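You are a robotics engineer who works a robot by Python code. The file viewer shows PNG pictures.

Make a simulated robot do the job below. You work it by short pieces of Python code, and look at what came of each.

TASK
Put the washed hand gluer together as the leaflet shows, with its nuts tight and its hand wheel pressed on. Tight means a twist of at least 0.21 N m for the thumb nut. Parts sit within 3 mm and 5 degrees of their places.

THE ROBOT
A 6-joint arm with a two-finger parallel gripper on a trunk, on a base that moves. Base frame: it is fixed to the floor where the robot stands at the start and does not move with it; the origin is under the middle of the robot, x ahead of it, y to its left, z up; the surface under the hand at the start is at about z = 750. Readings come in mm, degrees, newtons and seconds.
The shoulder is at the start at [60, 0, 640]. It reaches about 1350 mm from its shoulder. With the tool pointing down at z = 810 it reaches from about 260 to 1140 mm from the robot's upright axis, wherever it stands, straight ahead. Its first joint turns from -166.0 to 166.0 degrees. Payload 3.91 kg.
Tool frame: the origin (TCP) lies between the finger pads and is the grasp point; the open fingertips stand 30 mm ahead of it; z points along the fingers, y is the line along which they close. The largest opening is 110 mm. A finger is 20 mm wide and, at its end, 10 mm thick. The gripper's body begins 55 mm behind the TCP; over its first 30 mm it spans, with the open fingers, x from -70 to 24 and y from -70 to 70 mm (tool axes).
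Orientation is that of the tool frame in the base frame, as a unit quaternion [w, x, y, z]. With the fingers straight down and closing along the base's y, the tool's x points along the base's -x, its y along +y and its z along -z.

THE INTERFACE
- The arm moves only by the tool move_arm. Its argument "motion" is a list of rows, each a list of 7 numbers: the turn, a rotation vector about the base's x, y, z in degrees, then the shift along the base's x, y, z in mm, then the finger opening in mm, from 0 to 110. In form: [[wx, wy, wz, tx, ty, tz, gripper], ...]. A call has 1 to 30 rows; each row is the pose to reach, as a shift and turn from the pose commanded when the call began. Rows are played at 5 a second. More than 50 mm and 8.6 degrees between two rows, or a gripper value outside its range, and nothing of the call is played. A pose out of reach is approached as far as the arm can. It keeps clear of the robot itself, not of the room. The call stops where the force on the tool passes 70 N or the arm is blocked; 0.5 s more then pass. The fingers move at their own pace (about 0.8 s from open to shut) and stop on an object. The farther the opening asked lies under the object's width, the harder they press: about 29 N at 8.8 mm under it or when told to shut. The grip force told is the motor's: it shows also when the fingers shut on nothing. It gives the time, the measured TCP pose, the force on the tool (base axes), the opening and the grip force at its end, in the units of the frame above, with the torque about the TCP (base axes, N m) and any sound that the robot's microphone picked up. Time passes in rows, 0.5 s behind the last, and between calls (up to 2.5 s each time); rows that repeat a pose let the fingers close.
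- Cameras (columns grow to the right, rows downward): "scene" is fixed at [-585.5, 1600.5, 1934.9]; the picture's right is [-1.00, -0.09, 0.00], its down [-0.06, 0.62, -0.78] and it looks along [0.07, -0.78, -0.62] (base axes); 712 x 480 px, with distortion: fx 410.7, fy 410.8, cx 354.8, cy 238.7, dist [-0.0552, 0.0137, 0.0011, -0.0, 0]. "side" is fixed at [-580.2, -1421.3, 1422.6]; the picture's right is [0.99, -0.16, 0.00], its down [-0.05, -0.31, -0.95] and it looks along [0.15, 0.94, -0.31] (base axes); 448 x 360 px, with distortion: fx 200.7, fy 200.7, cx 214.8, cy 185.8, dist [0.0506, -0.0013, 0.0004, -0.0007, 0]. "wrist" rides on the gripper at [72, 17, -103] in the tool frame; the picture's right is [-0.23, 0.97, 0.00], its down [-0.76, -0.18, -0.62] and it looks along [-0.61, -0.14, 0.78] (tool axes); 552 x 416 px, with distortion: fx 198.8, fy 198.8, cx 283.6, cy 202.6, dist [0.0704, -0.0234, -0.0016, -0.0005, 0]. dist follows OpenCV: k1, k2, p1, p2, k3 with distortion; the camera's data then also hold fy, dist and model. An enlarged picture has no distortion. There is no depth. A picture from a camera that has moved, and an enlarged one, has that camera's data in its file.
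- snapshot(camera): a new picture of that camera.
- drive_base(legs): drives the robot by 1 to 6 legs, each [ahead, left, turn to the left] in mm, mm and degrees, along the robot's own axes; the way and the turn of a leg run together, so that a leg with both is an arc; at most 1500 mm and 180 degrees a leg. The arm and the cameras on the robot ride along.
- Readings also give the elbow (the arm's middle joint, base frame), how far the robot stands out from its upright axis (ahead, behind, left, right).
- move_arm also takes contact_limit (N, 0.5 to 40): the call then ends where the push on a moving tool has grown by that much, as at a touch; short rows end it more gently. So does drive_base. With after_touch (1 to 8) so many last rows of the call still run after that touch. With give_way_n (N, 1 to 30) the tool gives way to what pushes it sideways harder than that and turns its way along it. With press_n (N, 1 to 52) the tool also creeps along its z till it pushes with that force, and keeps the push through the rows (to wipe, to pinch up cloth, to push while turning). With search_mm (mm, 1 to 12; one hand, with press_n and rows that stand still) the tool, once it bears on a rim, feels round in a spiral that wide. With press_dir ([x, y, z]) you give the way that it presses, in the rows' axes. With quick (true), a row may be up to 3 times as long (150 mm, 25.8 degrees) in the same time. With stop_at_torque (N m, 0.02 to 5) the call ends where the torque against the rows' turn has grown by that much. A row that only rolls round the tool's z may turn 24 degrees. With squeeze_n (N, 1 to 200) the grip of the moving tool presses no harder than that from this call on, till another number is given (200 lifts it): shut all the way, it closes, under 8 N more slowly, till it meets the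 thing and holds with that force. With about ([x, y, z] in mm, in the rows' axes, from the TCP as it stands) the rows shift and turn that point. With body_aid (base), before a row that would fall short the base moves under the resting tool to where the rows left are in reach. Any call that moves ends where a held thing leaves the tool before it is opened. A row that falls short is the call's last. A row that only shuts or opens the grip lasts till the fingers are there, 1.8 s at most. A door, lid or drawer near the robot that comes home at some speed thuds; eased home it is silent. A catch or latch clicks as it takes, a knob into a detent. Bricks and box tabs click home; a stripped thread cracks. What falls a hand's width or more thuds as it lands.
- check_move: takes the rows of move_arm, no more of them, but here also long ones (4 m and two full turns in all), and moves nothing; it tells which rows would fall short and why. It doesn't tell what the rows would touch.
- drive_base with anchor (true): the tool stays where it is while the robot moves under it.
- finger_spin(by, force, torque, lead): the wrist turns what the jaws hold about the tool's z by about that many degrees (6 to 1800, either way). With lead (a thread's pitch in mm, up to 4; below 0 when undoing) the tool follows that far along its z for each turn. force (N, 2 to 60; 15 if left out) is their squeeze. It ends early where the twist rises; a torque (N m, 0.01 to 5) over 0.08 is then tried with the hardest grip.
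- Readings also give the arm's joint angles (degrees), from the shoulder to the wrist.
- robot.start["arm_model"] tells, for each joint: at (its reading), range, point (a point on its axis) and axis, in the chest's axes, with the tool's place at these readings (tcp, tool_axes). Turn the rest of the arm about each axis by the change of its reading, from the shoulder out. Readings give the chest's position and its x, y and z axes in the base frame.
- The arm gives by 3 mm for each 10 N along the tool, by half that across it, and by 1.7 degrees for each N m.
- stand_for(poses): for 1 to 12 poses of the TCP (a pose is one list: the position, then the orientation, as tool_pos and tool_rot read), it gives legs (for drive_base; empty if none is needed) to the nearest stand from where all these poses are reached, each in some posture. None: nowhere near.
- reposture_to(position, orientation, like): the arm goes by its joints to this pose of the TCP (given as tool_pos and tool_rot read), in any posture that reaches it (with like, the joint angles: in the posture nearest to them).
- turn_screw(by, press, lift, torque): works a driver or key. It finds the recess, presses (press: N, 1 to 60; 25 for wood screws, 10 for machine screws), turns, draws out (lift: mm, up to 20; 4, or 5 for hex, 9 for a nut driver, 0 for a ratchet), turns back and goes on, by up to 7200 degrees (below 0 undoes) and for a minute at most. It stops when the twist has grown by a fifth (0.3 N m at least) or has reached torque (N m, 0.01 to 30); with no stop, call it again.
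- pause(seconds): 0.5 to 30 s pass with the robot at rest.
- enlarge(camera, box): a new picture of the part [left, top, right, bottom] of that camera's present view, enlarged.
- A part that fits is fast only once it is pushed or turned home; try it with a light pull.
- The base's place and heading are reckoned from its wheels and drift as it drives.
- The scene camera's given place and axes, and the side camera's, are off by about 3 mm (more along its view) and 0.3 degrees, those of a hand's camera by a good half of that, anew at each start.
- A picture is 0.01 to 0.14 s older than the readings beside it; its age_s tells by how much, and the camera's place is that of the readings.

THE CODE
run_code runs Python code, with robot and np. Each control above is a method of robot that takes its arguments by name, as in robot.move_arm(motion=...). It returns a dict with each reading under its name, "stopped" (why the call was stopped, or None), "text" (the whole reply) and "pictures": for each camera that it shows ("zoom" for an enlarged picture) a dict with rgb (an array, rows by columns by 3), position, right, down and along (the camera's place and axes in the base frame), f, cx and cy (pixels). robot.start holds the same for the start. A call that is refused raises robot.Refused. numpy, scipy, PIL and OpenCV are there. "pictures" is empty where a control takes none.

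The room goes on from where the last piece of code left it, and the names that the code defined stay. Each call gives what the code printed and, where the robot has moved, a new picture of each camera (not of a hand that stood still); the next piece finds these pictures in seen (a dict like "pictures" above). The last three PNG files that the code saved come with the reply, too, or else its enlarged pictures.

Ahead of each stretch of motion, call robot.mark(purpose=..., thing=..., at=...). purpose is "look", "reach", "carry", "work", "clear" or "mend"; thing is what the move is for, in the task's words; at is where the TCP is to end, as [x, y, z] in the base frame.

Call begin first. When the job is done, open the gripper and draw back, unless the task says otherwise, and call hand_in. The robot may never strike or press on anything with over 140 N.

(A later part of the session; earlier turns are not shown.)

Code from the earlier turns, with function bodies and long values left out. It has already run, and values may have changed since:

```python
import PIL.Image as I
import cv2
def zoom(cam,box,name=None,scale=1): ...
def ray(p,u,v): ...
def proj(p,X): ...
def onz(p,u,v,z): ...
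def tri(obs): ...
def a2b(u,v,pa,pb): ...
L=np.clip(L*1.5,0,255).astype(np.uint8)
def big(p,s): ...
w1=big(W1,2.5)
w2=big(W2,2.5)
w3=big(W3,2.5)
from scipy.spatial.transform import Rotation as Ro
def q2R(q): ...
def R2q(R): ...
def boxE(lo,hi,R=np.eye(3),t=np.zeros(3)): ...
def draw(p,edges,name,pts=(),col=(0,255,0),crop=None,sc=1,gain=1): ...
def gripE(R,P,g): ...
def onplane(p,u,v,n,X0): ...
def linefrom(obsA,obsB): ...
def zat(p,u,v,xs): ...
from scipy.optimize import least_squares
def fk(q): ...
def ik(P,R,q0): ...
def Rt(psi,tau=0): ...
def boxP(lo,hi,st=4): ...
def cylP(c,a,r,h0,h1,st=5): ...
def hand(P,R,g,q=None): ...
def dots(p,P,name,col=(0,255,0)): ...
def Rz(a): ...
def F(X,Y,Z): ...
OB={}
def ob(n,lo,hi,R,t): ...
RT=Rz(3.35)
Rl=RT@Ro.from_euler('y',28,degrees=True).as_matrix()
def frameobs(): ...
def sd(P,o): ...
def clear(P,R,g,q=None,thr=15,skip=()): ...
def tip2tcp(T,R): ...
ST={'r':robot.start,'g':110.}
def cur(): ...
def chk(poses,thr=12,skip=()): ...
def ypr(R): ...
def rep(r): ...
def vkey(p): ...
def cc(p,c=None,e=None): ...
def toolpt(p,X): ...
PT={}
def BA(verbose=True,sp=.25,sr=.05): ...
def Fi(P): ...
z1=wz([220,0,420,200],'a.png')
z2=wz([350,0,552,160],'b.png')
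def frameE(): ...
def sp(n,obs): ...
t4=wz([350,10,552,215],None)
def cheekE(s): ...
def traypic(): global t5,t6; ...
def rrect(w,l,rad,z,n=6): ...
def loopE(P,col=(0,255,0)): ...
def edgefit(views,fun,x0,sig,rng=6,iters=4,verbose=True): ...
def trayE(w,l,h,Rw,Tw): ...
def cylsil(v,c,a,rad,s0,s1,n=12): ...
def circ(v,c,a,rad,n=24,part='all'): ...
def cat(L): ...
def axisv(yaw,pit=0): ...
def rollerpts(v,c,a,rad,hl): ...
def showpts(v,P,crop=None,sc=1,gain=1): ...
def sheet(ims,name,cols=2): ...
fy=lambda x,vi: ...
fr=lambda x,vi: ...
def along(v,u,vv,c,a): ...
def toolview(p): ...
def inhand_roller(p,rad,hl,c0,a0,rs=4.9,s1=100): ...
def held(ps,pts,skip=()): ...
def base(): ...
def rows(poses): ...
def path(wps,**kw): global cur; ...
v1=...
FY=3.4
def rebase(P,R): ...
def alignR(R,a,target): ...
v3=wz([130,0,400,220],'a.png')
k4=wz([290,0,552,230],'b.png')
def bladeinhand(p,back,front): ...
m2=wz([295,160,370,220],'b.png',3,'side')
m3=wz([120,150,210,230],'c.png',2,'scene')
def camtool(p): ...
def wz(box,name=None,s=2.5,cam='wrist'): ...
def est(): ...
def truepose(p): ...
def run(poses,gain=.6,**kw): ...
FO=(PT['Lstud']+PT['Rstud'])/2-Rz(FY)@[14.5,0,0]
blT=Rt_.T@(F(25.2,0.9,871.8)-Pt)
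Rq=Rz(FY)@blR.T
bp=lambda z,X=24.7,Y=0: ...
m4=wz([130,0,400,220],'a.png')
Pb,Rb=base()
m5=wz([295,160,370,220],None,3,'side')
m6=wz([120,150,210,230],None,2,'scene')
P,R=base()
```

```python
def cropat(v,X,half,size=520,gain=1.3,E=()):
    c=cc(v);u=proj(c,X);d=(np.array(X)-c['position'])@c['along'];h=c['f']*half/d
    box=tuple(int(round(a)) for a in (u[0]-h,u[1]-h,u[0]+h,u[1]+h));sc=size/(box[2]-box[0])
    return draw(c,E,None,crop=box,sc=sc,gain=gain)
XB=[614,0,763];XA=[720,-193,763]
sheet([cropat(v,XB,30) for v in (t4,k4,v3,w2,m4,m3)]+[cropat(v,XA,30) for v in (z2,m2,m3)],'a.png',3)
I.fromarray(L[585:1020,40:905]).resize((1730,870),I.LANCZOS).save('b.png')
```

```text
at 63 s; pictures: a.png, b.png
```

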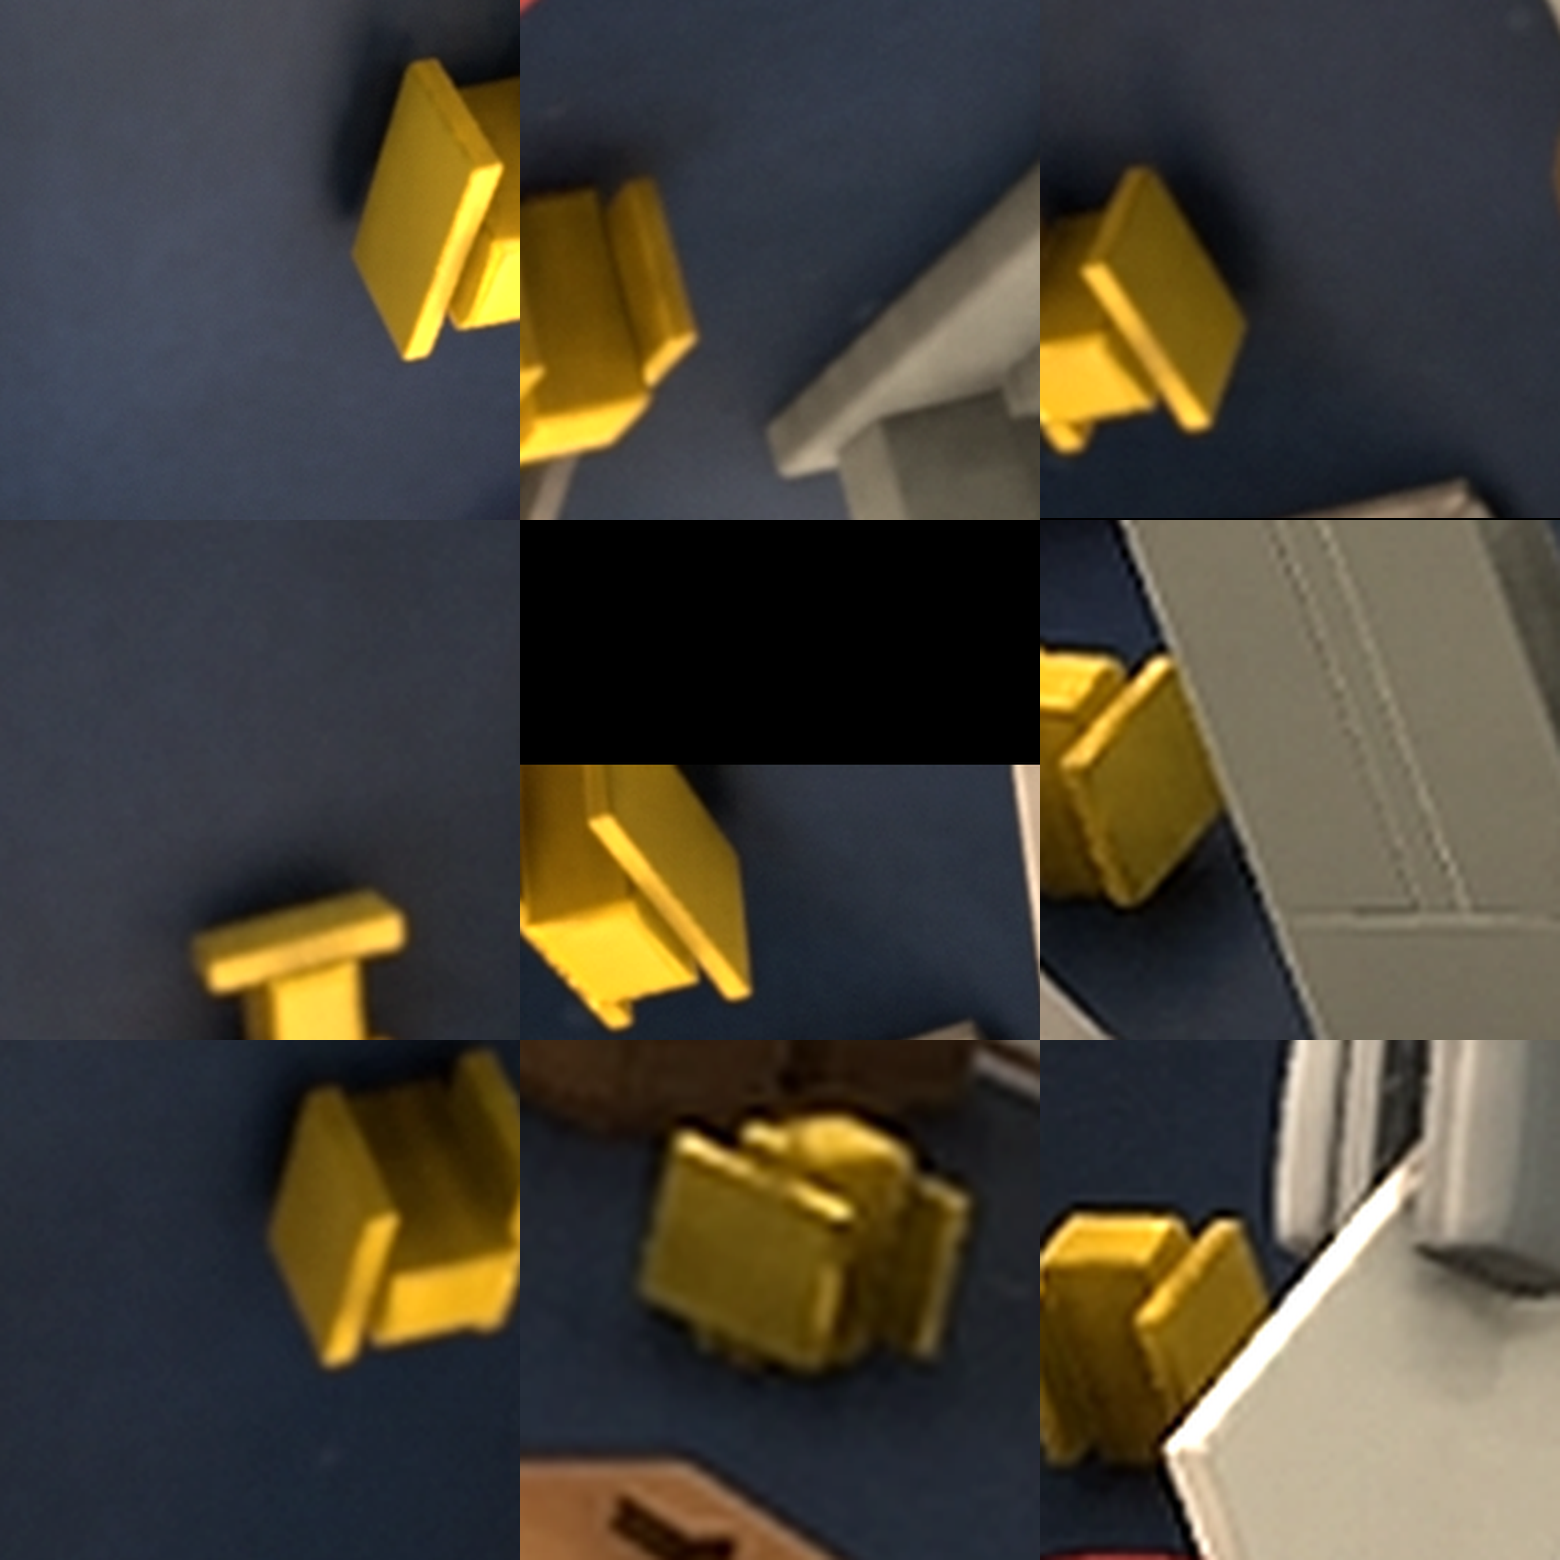

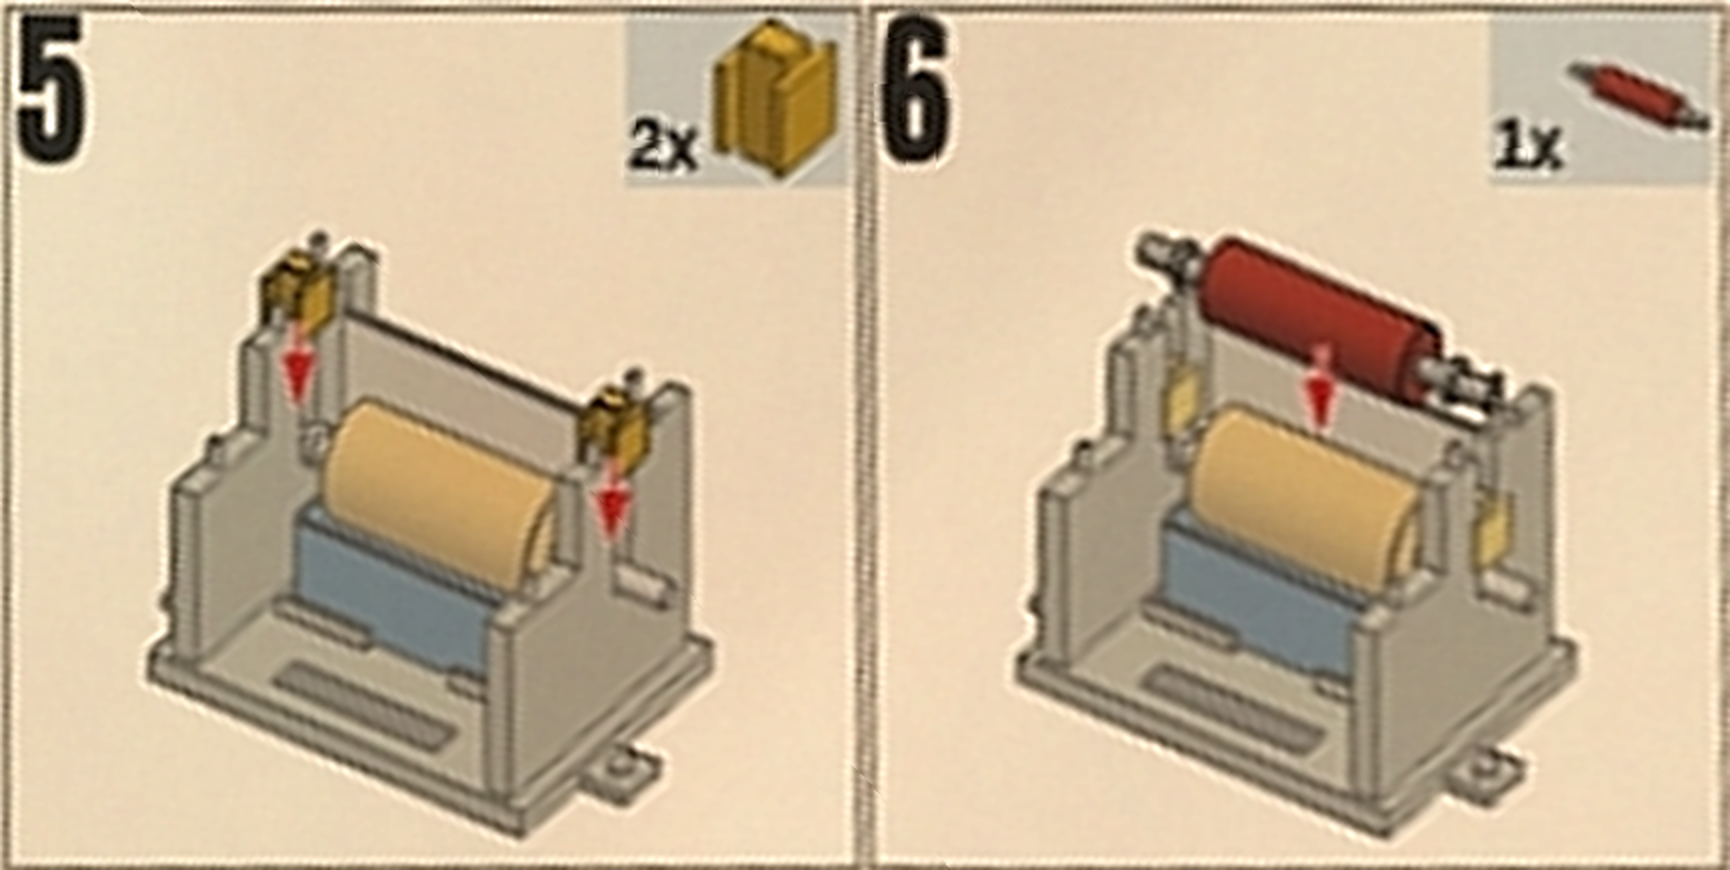

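```python
from scipy.ndimage import map_coordinates,gaussian_filter
def solidpts(solids,step_n=5):
    """solids: list of (vertices, edges). returns sample points and tangents"""
    P=[];T=[]
    for V,Ed in solids:
        for i,j,n in Ed:
            s=(np.arange(n)+.5)/n if n>1 else np.array([.5]);P.append(V[i]+s[:,None]*(V[j]-V[i]));T.append(np.tile((V[j]-V[i])/np.linalg.norm(V[j]-V[i]),(n,1)))
    return np.vstack(P),np.vstack(T)
def boxS(lo,hi,R,t,n=6):
    c=np.array([[x,y,z] for x in (lo[0],hi[0]) for y in (lo[1],hi[1]) for z in (lo[2],hi[2])],float)@R.T+t
    return c,[(i,j,n) for i in range(8) for j in range(i+1,8) if bin(i^j).count('1')==1]
def prismS(rad,z0,z1,R,t,m=24,n=1):
    th=np.arange(m)*2*np.pi/m;c=np.vstack([np.c_[rad*np.cos(th),rad*np.sin(th),np.full(m,z)] for z in(z0,z1)])@R.T+t
    return c,[(k*m+i,k*m+(i+1)%m,n) for k in(0,1) for i in range(m)]+[(i,m+i,2) for i in range(m)]
def silfit(views,model,x0,sig,score,rng=(14,8,4),verbose=True,occl=None):
    """fit solids to the outline of a colour; score(rgb)-> high inside"""
    x=np.array(x0,float);x0=x.copy();S=[gaussian_filter(score(v['rgb'].astype(float)),1.0) for v in views]
    for rg in rng:
        so=model(x);Pw,Tw=solidpts(so);M=[]
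        for vi,(v,im) in enumerate(zip(views,S)):
            mask=np.zeros(im.shape,np.uint8)
            for V,_ in so: cv2.fillConvexPoly(mask,cv2.convexHull(np.round(proj(v,V)*16).astype(np.int32)),1,shift=4)
            u=proj(v,Pw);t=proj(v,Pw+Tw*.1)-u;t/=np.linalg.norm(t,axis=1)[:,None]+1e-9;n=np.c_[-t[:,1],t[:,0]]
            g=lambda im,q:map_coordinates(im,[q[...,1],q[...,0]],order=1,mode='nearest')
            mf=mask.astype(float);a=g(mf,u+2*n);b=g(mf,u-2*n);n=n*np.where(a>b,-1,1)[:,None]
            ok=(np.abs(a-b)>.9)&(g(mf,u+(rg+2)*n)<.1)&(u[:,0]>rg)&(u[:,1]>rg)&(u[:,0]<im.shape[1]-rg)&(u[:,1]<im.shape[0]-rg)
            s=np.arange(-rg,rg+.01,.25);prof=g(im,u[:,None,:]+s[None,:,None]*n[:,None,:]);G=-np.gradient(prof,axis=1)*4
            j=G.argmax(1);ok&=(G.max(1)>2.5)&(j>0)&(j<len(s)-1)
            if occl is not None: ok&=occl(vi,u)
            M.append((u+s[j][:,None]*n,n,ok))
        def f(x):
            Pw=solidpts(model(x))[0]
            return np.concatenate([(((proj(v,Pw)-m)*n).sum(1))[ok]/2 for v,(m,n,ok) in zip(views,M)]+[(x-x0)/sig])
        s_=least_squares(f,x,loss='soft_l1');x=s_.x
    if verbose: print(np.round(x,2).tolist(),'sd',np.sqrt(np.diag(np.linalg.inv(s_.jac.T@s_.jac))).round(2).tolist(),'rms',round(2*np.sqrt(np.mean(s_.fun**2)),2),[int(m[2].sum()) for m in M])
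    return x
def solE(so): return [(V[i],V[j]) for V,Ed in so for i,j,n in Ed]
yellow=lambda im:(im[...,0]+im[...,1])/2-im[...,2]
def blockS(c,R,d):
    fo,ft,fw,fh,ww,wh=d
    return [boxS([s*fo,-fw,-fh],[s*(fo-ft),fw,fh],R,c) for s in(1,-1)]+[boxS([-fo+ft,-ww,-wh],[fo-ft,ww,wh],R,c)]
mB=lambda x:blockS(np.array([x[0],x[1],750+x[8]]),Rz(x[2]),x[3:9])
VB=[cc(v) for v in (t4,k4,v3,w2,v1,m4)]
xB=silfit(VB,mB,[634,-1,0,10.5,3,11,11,5.5,14],[5,5,8,2,1,2,2,1,2],yellow,rng=(30,16,8,4))
sheet([cropat(v,[xB[0],xB[1],764],25,E=solE(mB(xB))) for v in (t4,k4,v3,w2,m4,m3)],'a.png',3)
```

```text
[638.96, 1.88, -0.15, 9.38, 2.83, 10.87, 9.9, 4.99, 13.38] sd [0.04, 0.03, 0.21, 0.05, 0.09, 0.04, 0.07, 0.08, 0.05] rms 1.49 [64, 56, 60, 77, 61, 13]
at 63 s; pictures: a.png
```

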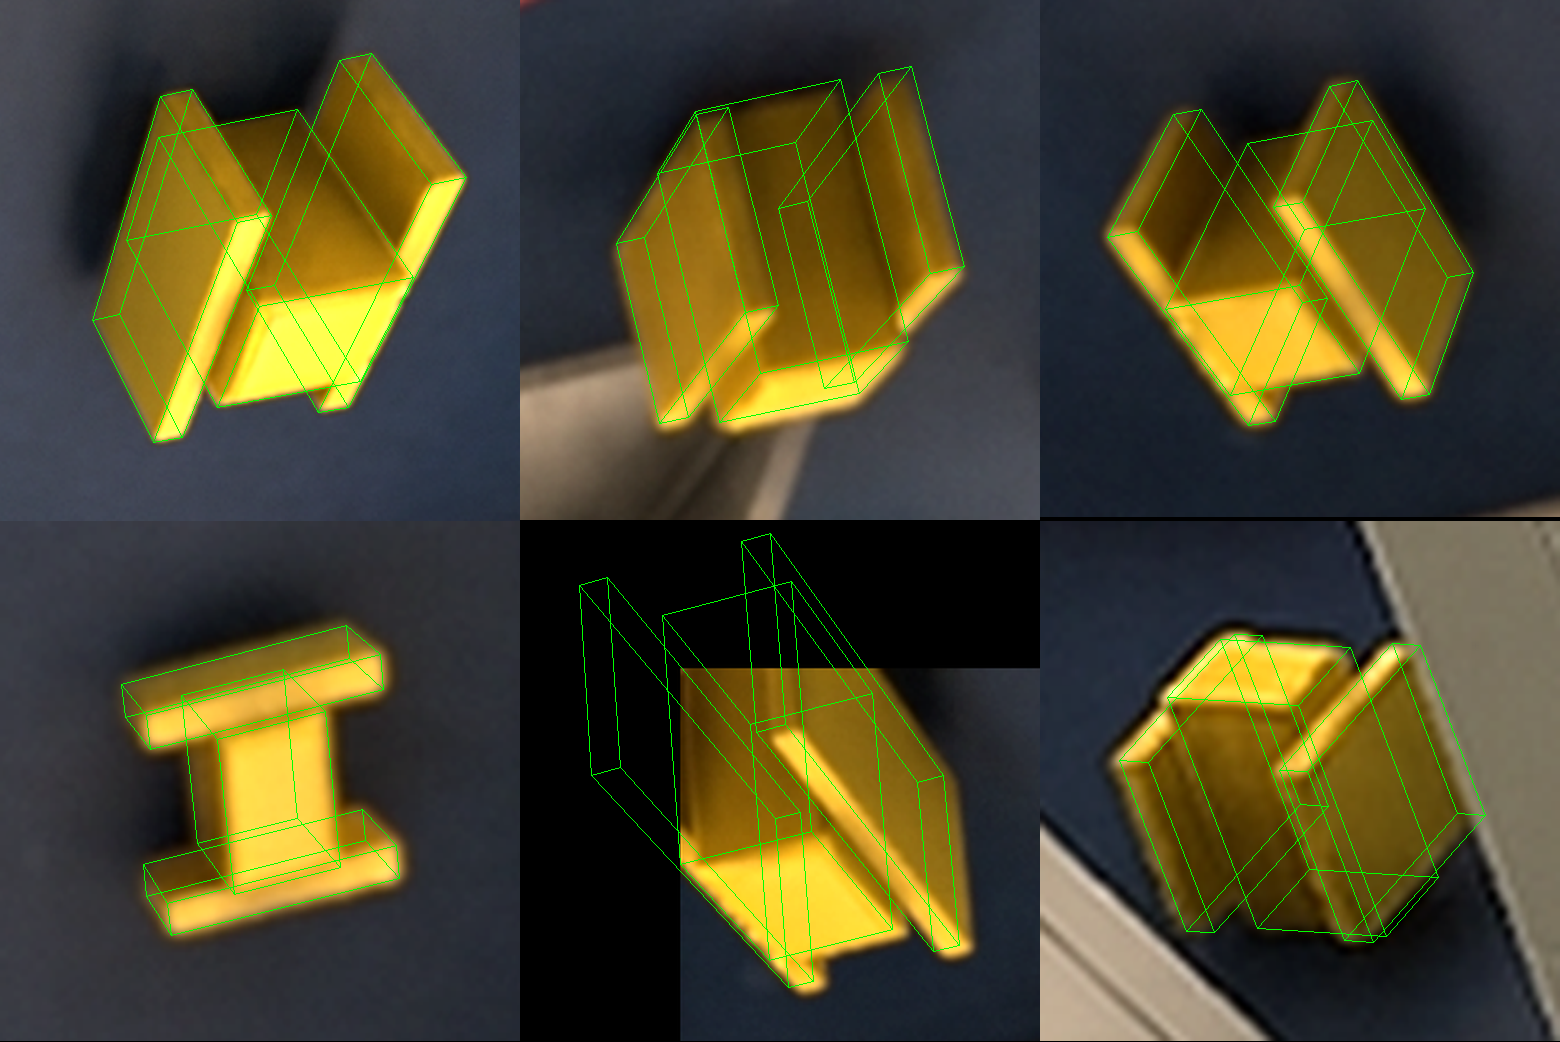

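```python
dB=np.array([9.45,2.9,10.9,9.95,5.0,13.4])
mA=lambda x:blockS(np.array([x[0],x[1],763.4]),Rz(x[2]),dB)
xA=silfit([cc(v) for v in (z2,z1,w3,w1,t4)],mA,[733,-190,0],[5,5,8],yellow,rng=(30,16,8,4))
sheet([cropat(v,[xA[0],xA[1],764],25,400,E=solE(mA(xA))) for v in (z2,w3,m2)],'a.png',3)
print(PT['leafBR'],PT['leafTR'])
ob('leaf',[0,0,0],[5,428,304],Rl,[615,42,751]);ob('leaffoot',[0,0,0],[200,428,4],RT,[615,42,750])
ob('blockA',[-10,-11,750],[10,11,777],Rz(xA[2]),[xA[0],xA[1],0]);ob('blockB',[-10,-11,750],[10,11,777],Rz(0),[639,2,0])
ob('blade',[22.5,-77,803],[27,77,849],Rz(FY),FO)
def frameobs():
    R=Rz(FY)
    for s,n in((1,'L'),(-1,'R')):
        a,b=sorted((s*70,s*82))
        ob('cheek'+n,[-28,a,750],[45,b,862],R,FO);ob('step'+n,[-82,a,750],[-28,b,829],R,FO)
        ob('stud'+n,[11.5,s*76-3,860],[17.5,s*76+3,882],R,FO);ob('pin'+n,[-17.5,s*76-3,860],[-11.5,s*76+3,870],R,FO)
frameobs()
qn=np.array(ST['r']['joint angles'])
for tau in (20,25,30,35):
    R=Rt(89.85,tau);P=np.array([639,1.9,763.4])+3.5*R[:,2]-30*R[:,2];print(tau,clear(P,R,36,ik(P,R,qn),25,('blockB',)))
    R=Rt(FY,tau);P=F(0,76,828)-26.5*R[:,2];print('    ',clear(P,R,26,ik(P,R,qn),15))
```

```text
[732.56, -181.88, 4.67] sd [0.06, 0.06, 0.34] rms 1.13 [61, 61, 66, 66, 59]
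[615.5  45.  749.5] [ 764.    54.  1014.1]
20 {'body/cheekR': 16.5, 'orange/leaf': -2.4, 'fing/table': 6.7}
     {'fing/cheekL': 7.0, 'fing/pinL': 10.0, 'fing/yel': 3.0, 'fing/yel2': 3.0, 'fing/blade': 11.9}
25 {'body/cheekR': 7.9, 'body/blade': 24.9, 'orange/leaf': -2.2, 'fing/table': 6.0}
     {'fing/cheekL': 7.0, 'fing/pinL': 10.0, 'fing/yel': 3.0, 'fing/yel2': 3.0, 'fing/blade': 12.0}
30 {'body/cheekR': 5.8, 'body/blade': 24.3, 'orange/leaf': 6.5, 'fing/table': 5.4}
     {'fing/cheekL': 7.0, 'fing/pinL': 10.0, 'fing/yel': 3.0, 'fing/yel2': 3.0, 'fing/blade': 12.1}
35 {'body/cheekR': 5.5, 'body/blade': 23.8, 'ring/cheekR': 23.6, 'orange/leaf': 15.8, 'fing/table': 4.8}
     {'fing/cheekL': 7.0, 'fing/stepL': 14.2, 'fing/pinL': 10.0, 'fing/yel': 3.0, 'fing/yel2': 3.0, 'fing/blade': 12.3}
at 63 s; pictures: a.png
```

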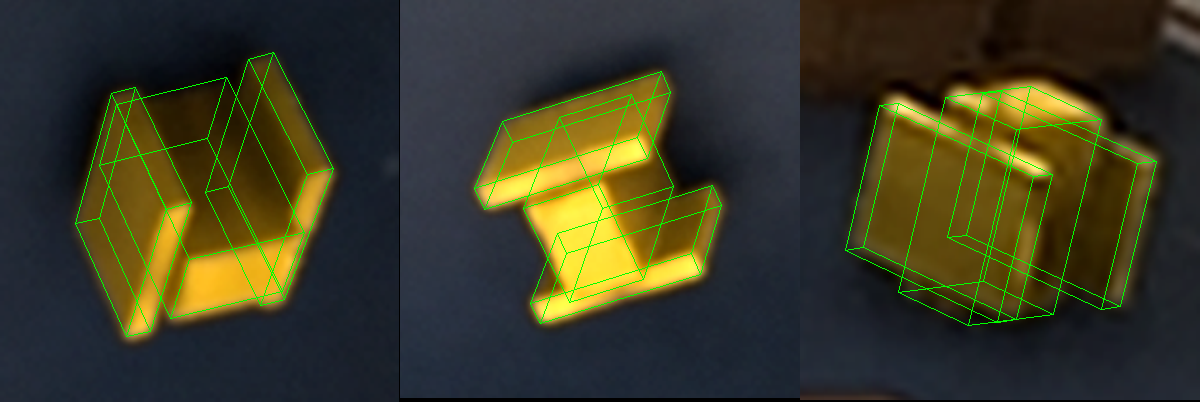

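```python
P,R=base();P=P+[0,0,.8]
robot.mark(purpose='clear',thing='doctor blade',at=(P+[0,0,70]).tolist())
r=run([(P,R,11)])
P,R=base()
Ra=Rt(90+xA[2],0);Pa=np.array([xA[0],xA[1],763.4-4+30])
ps=path([(P+[0,0,30],R,11),(P+[15,-10,75],Rt(93.5,38),16),(Pa+[-70,40,125],Rt(94,8),34),(Pa+[-8,0,62],Ra,36),(Pa+[0,0,36],Ra,36)],v=36,blend=12);chk(ps,12)
robot.mark(purpose='reach',thing='yellow spacer block',at=Pa.tolist())
r=run(ps)
n1=wz([180,40,380,200]);n2=wz([295,160,370,220],None,3,'side');n3=wz([120,150,210,230],None,2,'scene')
xA2=silfit([cc(n1)],mA,xA,[3,3,3],yellow,rng=(25,10,5))
Eb=boxE([22.7,-76.3,803.5],[26.7,76.3,849.5],Rz(FY),FO)
sheet([cropat(n1,[xA[0],xA[1],764],30,700,E=solE(mA(xA2))),cropat(n3,F(10,0,830),90,700,E=Eb),cropat(n2,F(10,0,830),90,700,E=Eb)],'a.png',3)
```

```text
stop: None | tcp [551.8  -2.4 859.3] tip [550.5  18.8 838.2] psi,tau,roll [93.3, 45.19, 0.12] F [0.0, 0.7, -0.4] T [0.0, 0.0, 0.01] gap 11.2 gf 0.0
    joints allow a turn about the tool's z of: [290.0, -40.0]
   est [552.5  -1.8 858.8] frame [ 27.3   3.9 858.8] [93.18, 45.2, 0.13] err [ 2.4 -0.  -0.3]
rows 12 q end [  15.2   12.9    0.   100.7   -0.    66.3 -109.8] near {'fing/blade': (1.7, 0)}
stop: None | tcp [ 732.1 -183.3  824.9] tip [ 732.1 -183.3  794.9] psi,tau,roll [94.78, -0.08, -0.08] F [-0.7, -1.1, -0.8] T [0.0, 0.0, -0.01] gap 35.0 gf 0.0
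    joints allow a turn about the tool's z of: [280.0, -60.0]
   est [ 732.3 -184.2  825.1] frame [ 196.  -188.9  825.1] [94.72, -0.08, -0.18] err [-0.2 -2.4 -0.3]
[732.77, -182.99, 4.32] sd [0.05, 0.05, 0.26] rms 0.87 [68]
at 67 s; pictures: scene, wrist, side
```

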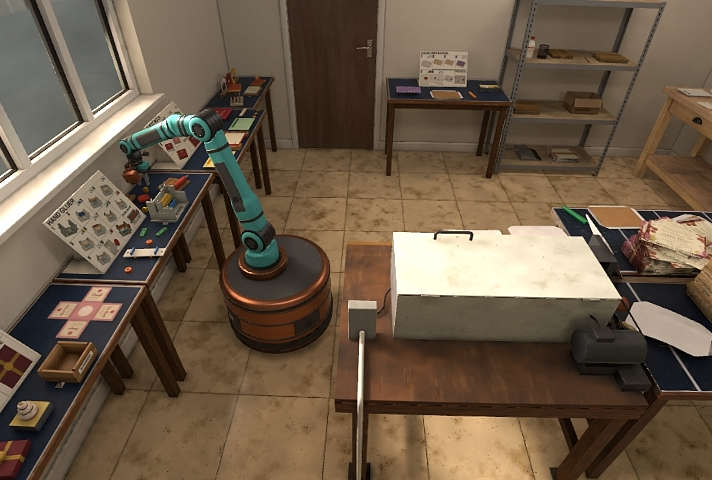

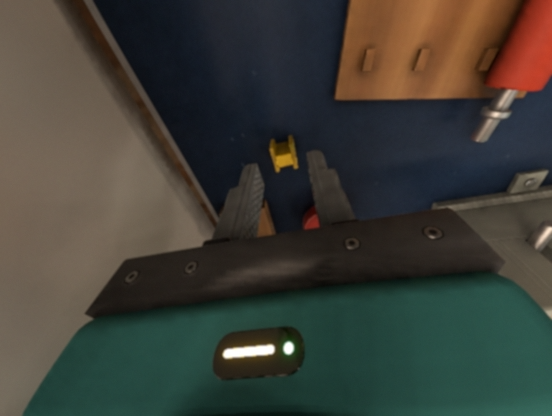

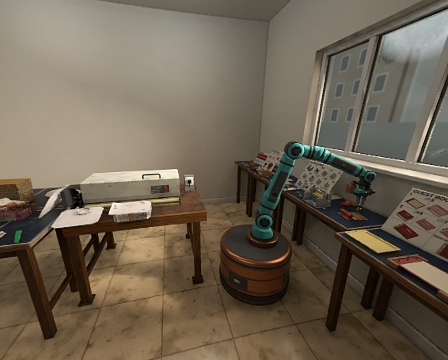

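```python
sheet([cropat(n3,F(10,0,830),90,700,E=Eb),cropat(n2,F(10,0,830),90,700,E=Eb)],'b.png',2)
Ra=Rt(94.5,0);Pa=np.array([732.7,-182.4,789.4])
ps=path([(Pa,Ra,32)],v=16)
r=run(ps+[(Pa,Ra,20),(Pa,Ra,6),(Pa,Ra,6)])
n4=wz([220,90,350,190])
def blockinhand(v,x0=(0,0,26,0)):
    tv=toolview(v);Rb0=np.array([[0,1,0],[1,0,0],[0,0,-1.]])
    m=lambda x:blockS(x[:3],Ro.from_euler('y',x[3],degrees=True).as_matrix()@Rb0,dB)
    x=silfit([tv],m,x0,[2,.3,1.5,1.5],yellow,rng=(25,10,5));draw(tv,solE(m(x)),'a.png');return x
bA=blockinhand(n4)
```

```text
stop: None | tcp [ 732.5 -181.7  788.8] tip [ 732.5 -181.7  758.8] psi,tau,roll [94.78, 0.0, 0.0] F [0.7, -0.3, 0.0] T [0.02, -0.02, -0.02] gap 17.7 gf 28.6
    mean force: [0.23, 0.13, -0.54] / joints allow a turn about the tool's z of: [280.0, -60.0]
   est [ 732.  -182.4  790. ] frame [ 195.8 -187.   790. ] [94.71, 0.1, 0.01] err [-0.7  0.   0.6]
[0.03, 0.06, 24.9, 0.01] sd [0.23, 0.08, 0.44, 0.37] rms 1.08 [37]
at 69 s; pictures: scene, wrist, side, b.png, a.png
```

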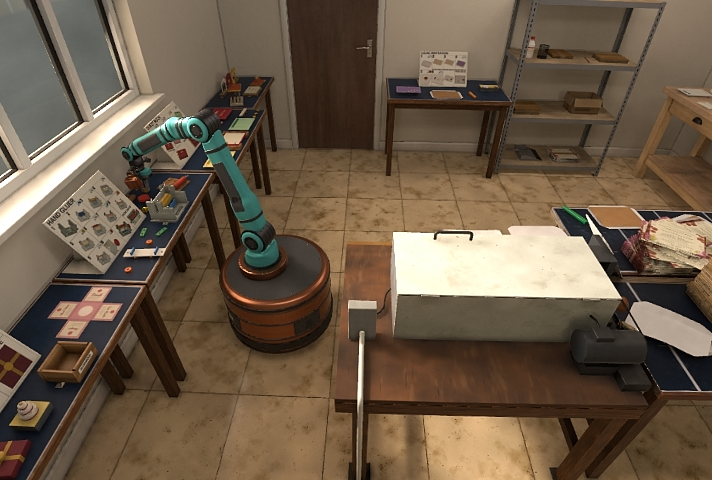

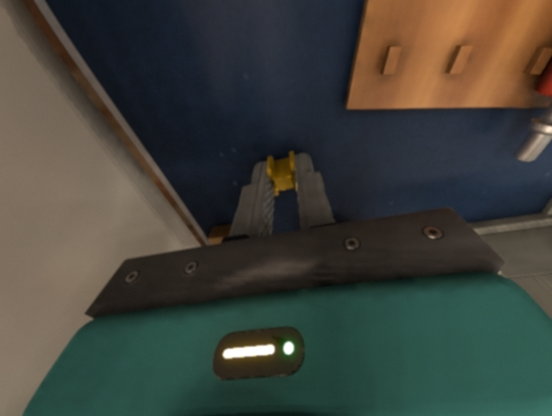

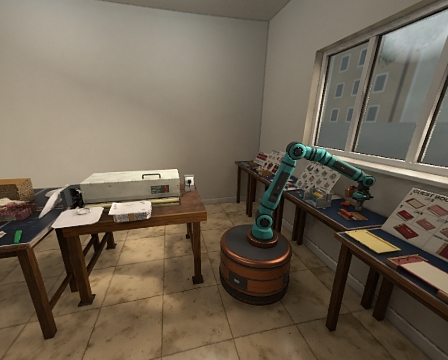

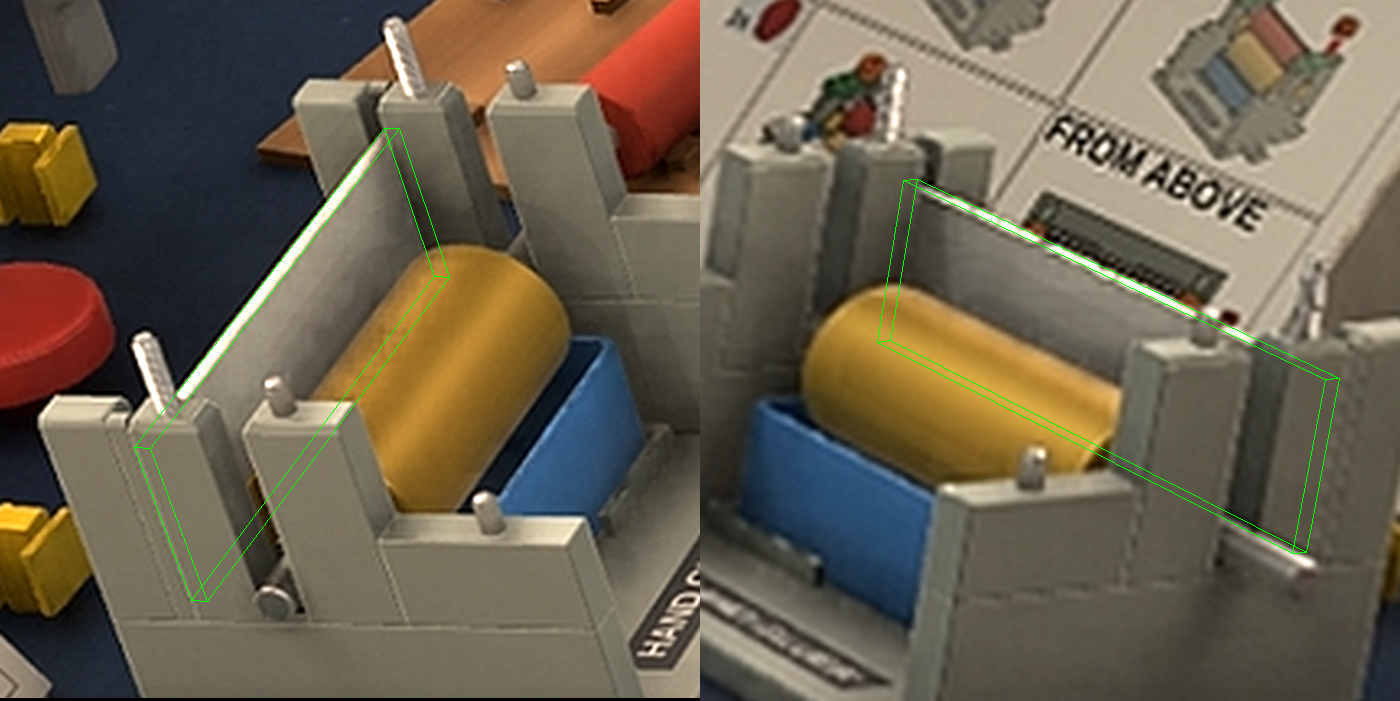

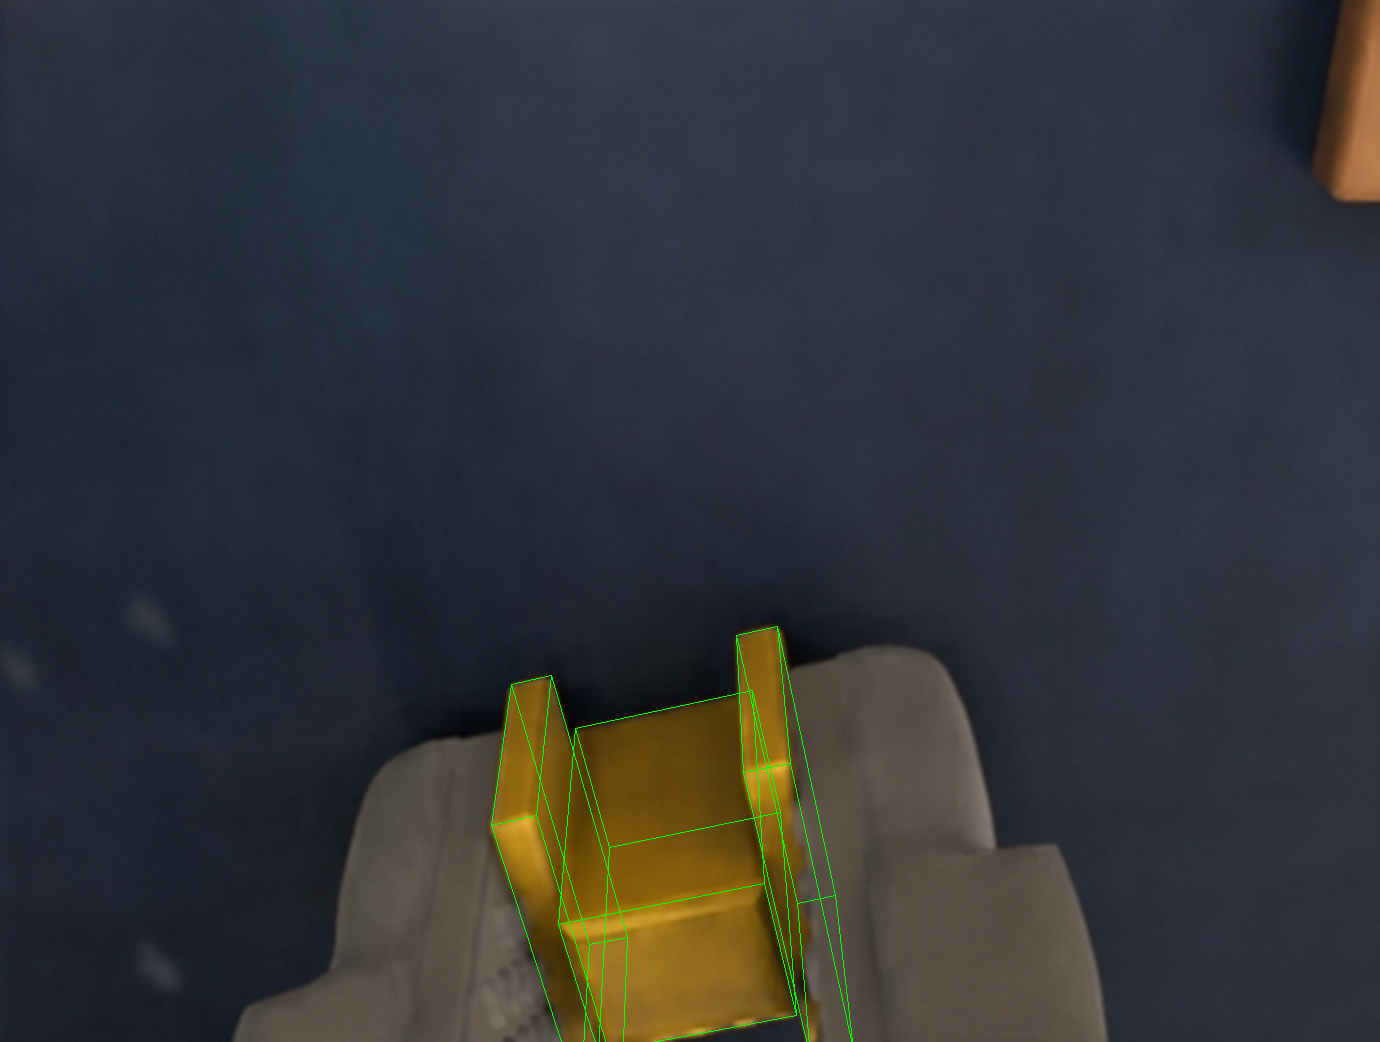

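```python
OB.pop('blockA');bT=np.array([-0.4,0,25.7])
P,R=base();Rq=Rt(FY,0)
kp=lambda s,z,X=0,Y=0,g=6:(F(X,s*76+Y,z)-Rq@bT,Rq,g)
ps=path([(P+[-8,0,35],R,6),(P+[-90,45,140],Rt(55,0),6),(kp(-1,915)[0]+[8,-4,0],Rt(8,0),6),kp(-1,900),kp(-1,883)],v=36,blend=10);chk(ps,12)
held(ps,boxP([-11,-9.5,-13.5],[11,9.5,13.5],2)+bT,('table',))
robot.mark(purpose='carry',thing='yellow spacer block',at=kp(-1,828)[0].tolist())
r=run(ps)
n5=wz([210,70,370,210],'a.png')
def topE(s):
    R=Rz(FY);E=[]
    for x0,x1 in((-28,-5.5),(5.5,22.2)): E+=boxE([x0,s*76-6,804],[x1,s*76+6,859.5],R,FO)
    return E+[(F(14.5,s*76,862),F(14.5,s*76,881.5)),(F(-14.5,s*76,862),F(-14.5,s*76,869))]
draw(cc(n5),topE(-1),'a.png')
```

```text
rows 15 q end [ 10.1 -10.1   0.  117.4  -0.   72.7 -13.5] near {'fing/studR': (1.9, 14), 'fing/pinR': (8.8, 14)}
held near {'studR': (0.3, 13), 'cheekR': (7.5, 14), 'pinR': (0.5, 14), 'blade': (23.5, 14)}
stop: None | tcp [528.6 -83.6 908. ] tip [528.5 -83.5 878. ] psi,tau,roll [3.21, -0.22, 0.24] F [0.8, -0.2, 1.1] T [0.02, 0.02, -0.03] gap 17.7 gf 28.2
    joints allow a turn about the tool's z of: [180.0, -150.0]
   est [529.1 -83.3 907.6] frame [ -0.8 -76.1 907.6] [3.19, -0.32, 0.05] err [-0.4 -0.1 -1.1]
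at 73 s; pictures: scene, wrist, side, a.png
```

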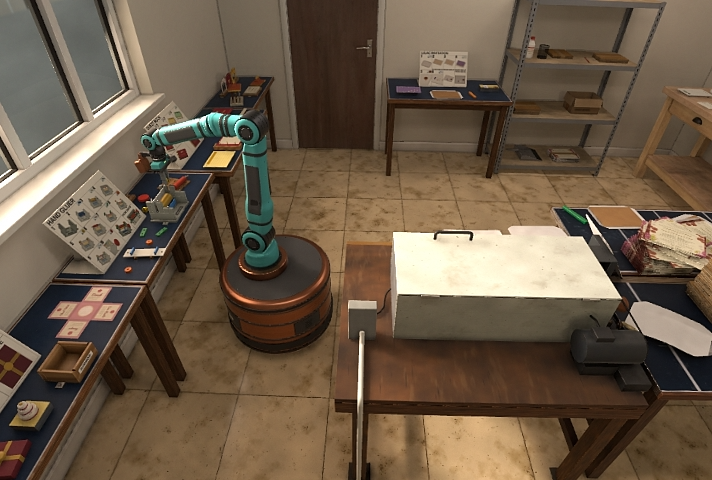

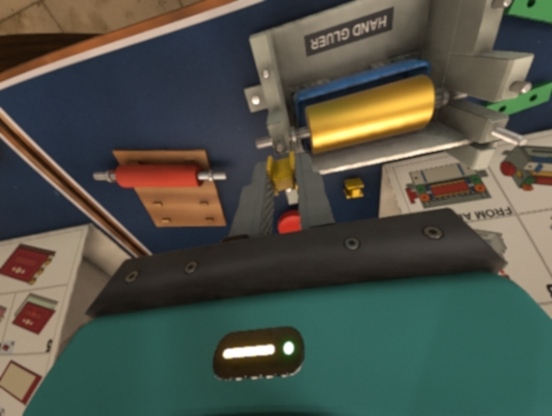

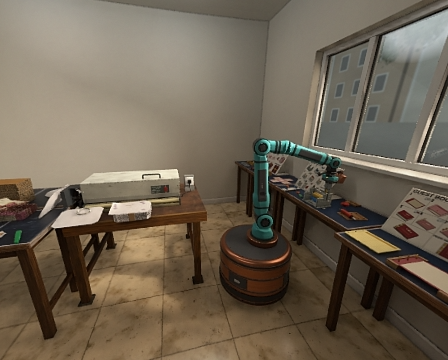

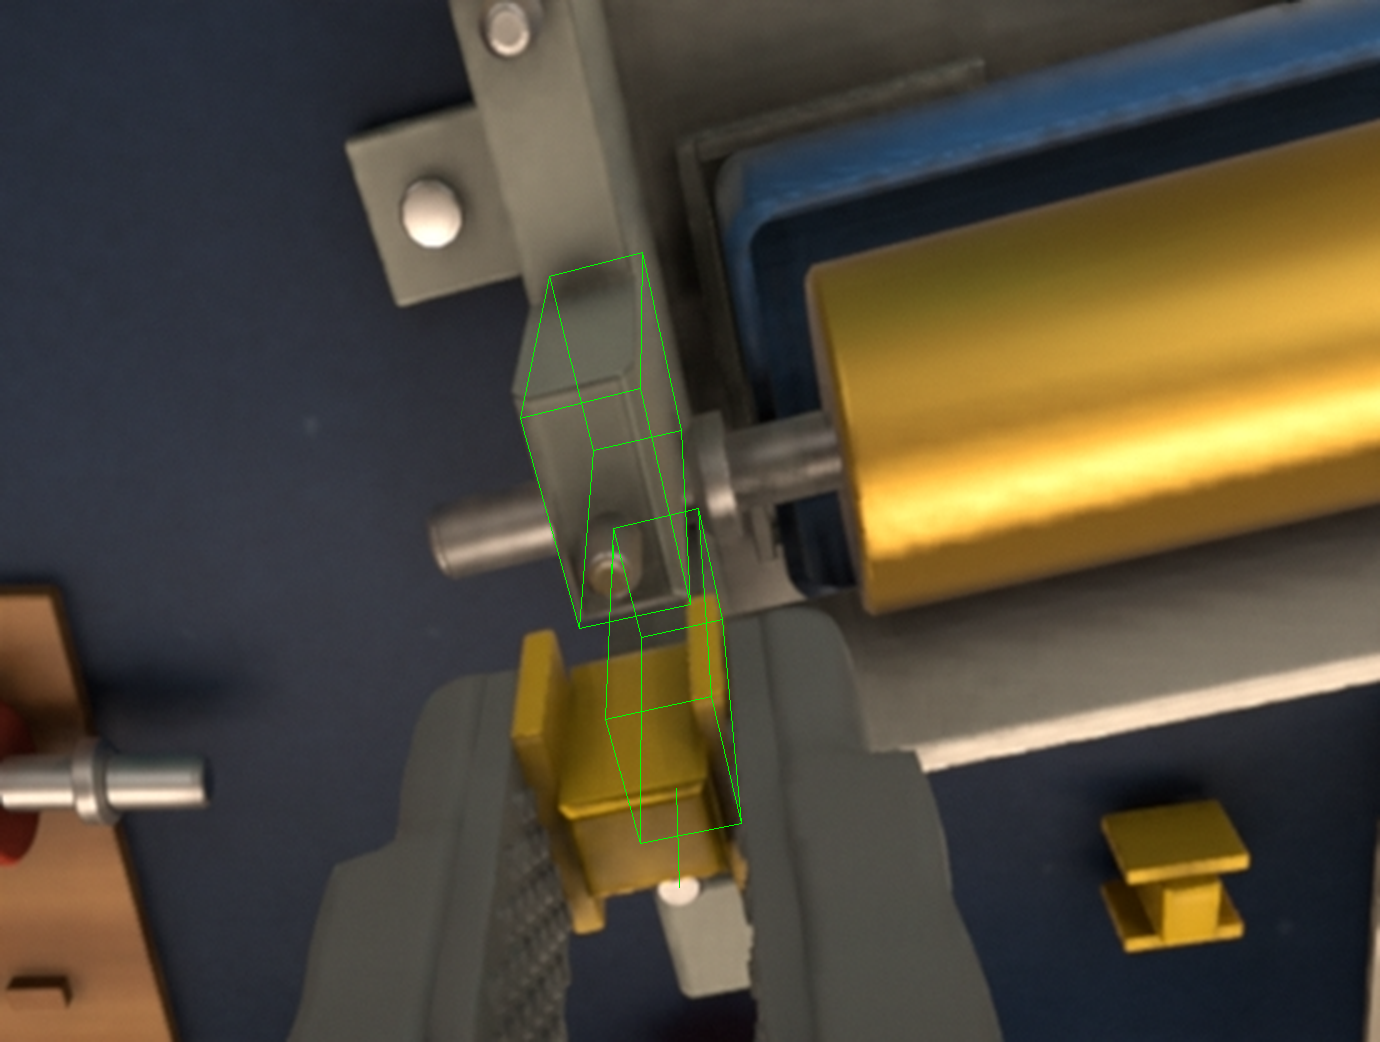

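```python
r=run([kp(-1,z,0,-.3) for z in (879,876,874,872,870,868,866,863,859,854,849,844,839,835,832,830,828.5,827,825.5)],contact_limit=12)
P,R=base();print(Fi(P+R@bT))
n6=wz([210,70,370,210],'a.png')
```

```text
stop: None | tcp [529.5 -82.5 852.1] tip [529.4 -82.4 822.1] psi,tau,roll [3.32, -0.11, 0.12] F [1.0, -2.3, 6.0] T [-0.06, -0.01, 0.01] gap 17.7 gf 28.9
    joints allow a turn about the tool's z of: [180.0, -160.0]
   est [530.  -81.8 853.5] frame [  0.1 -74.6 853.5] [3.3, -0.06, 0.01] err [0.4 1.7 2.3]
[  0.3 -75.3 826.9]
at 77 s; pictures: scene, wrist, side, a.png
```

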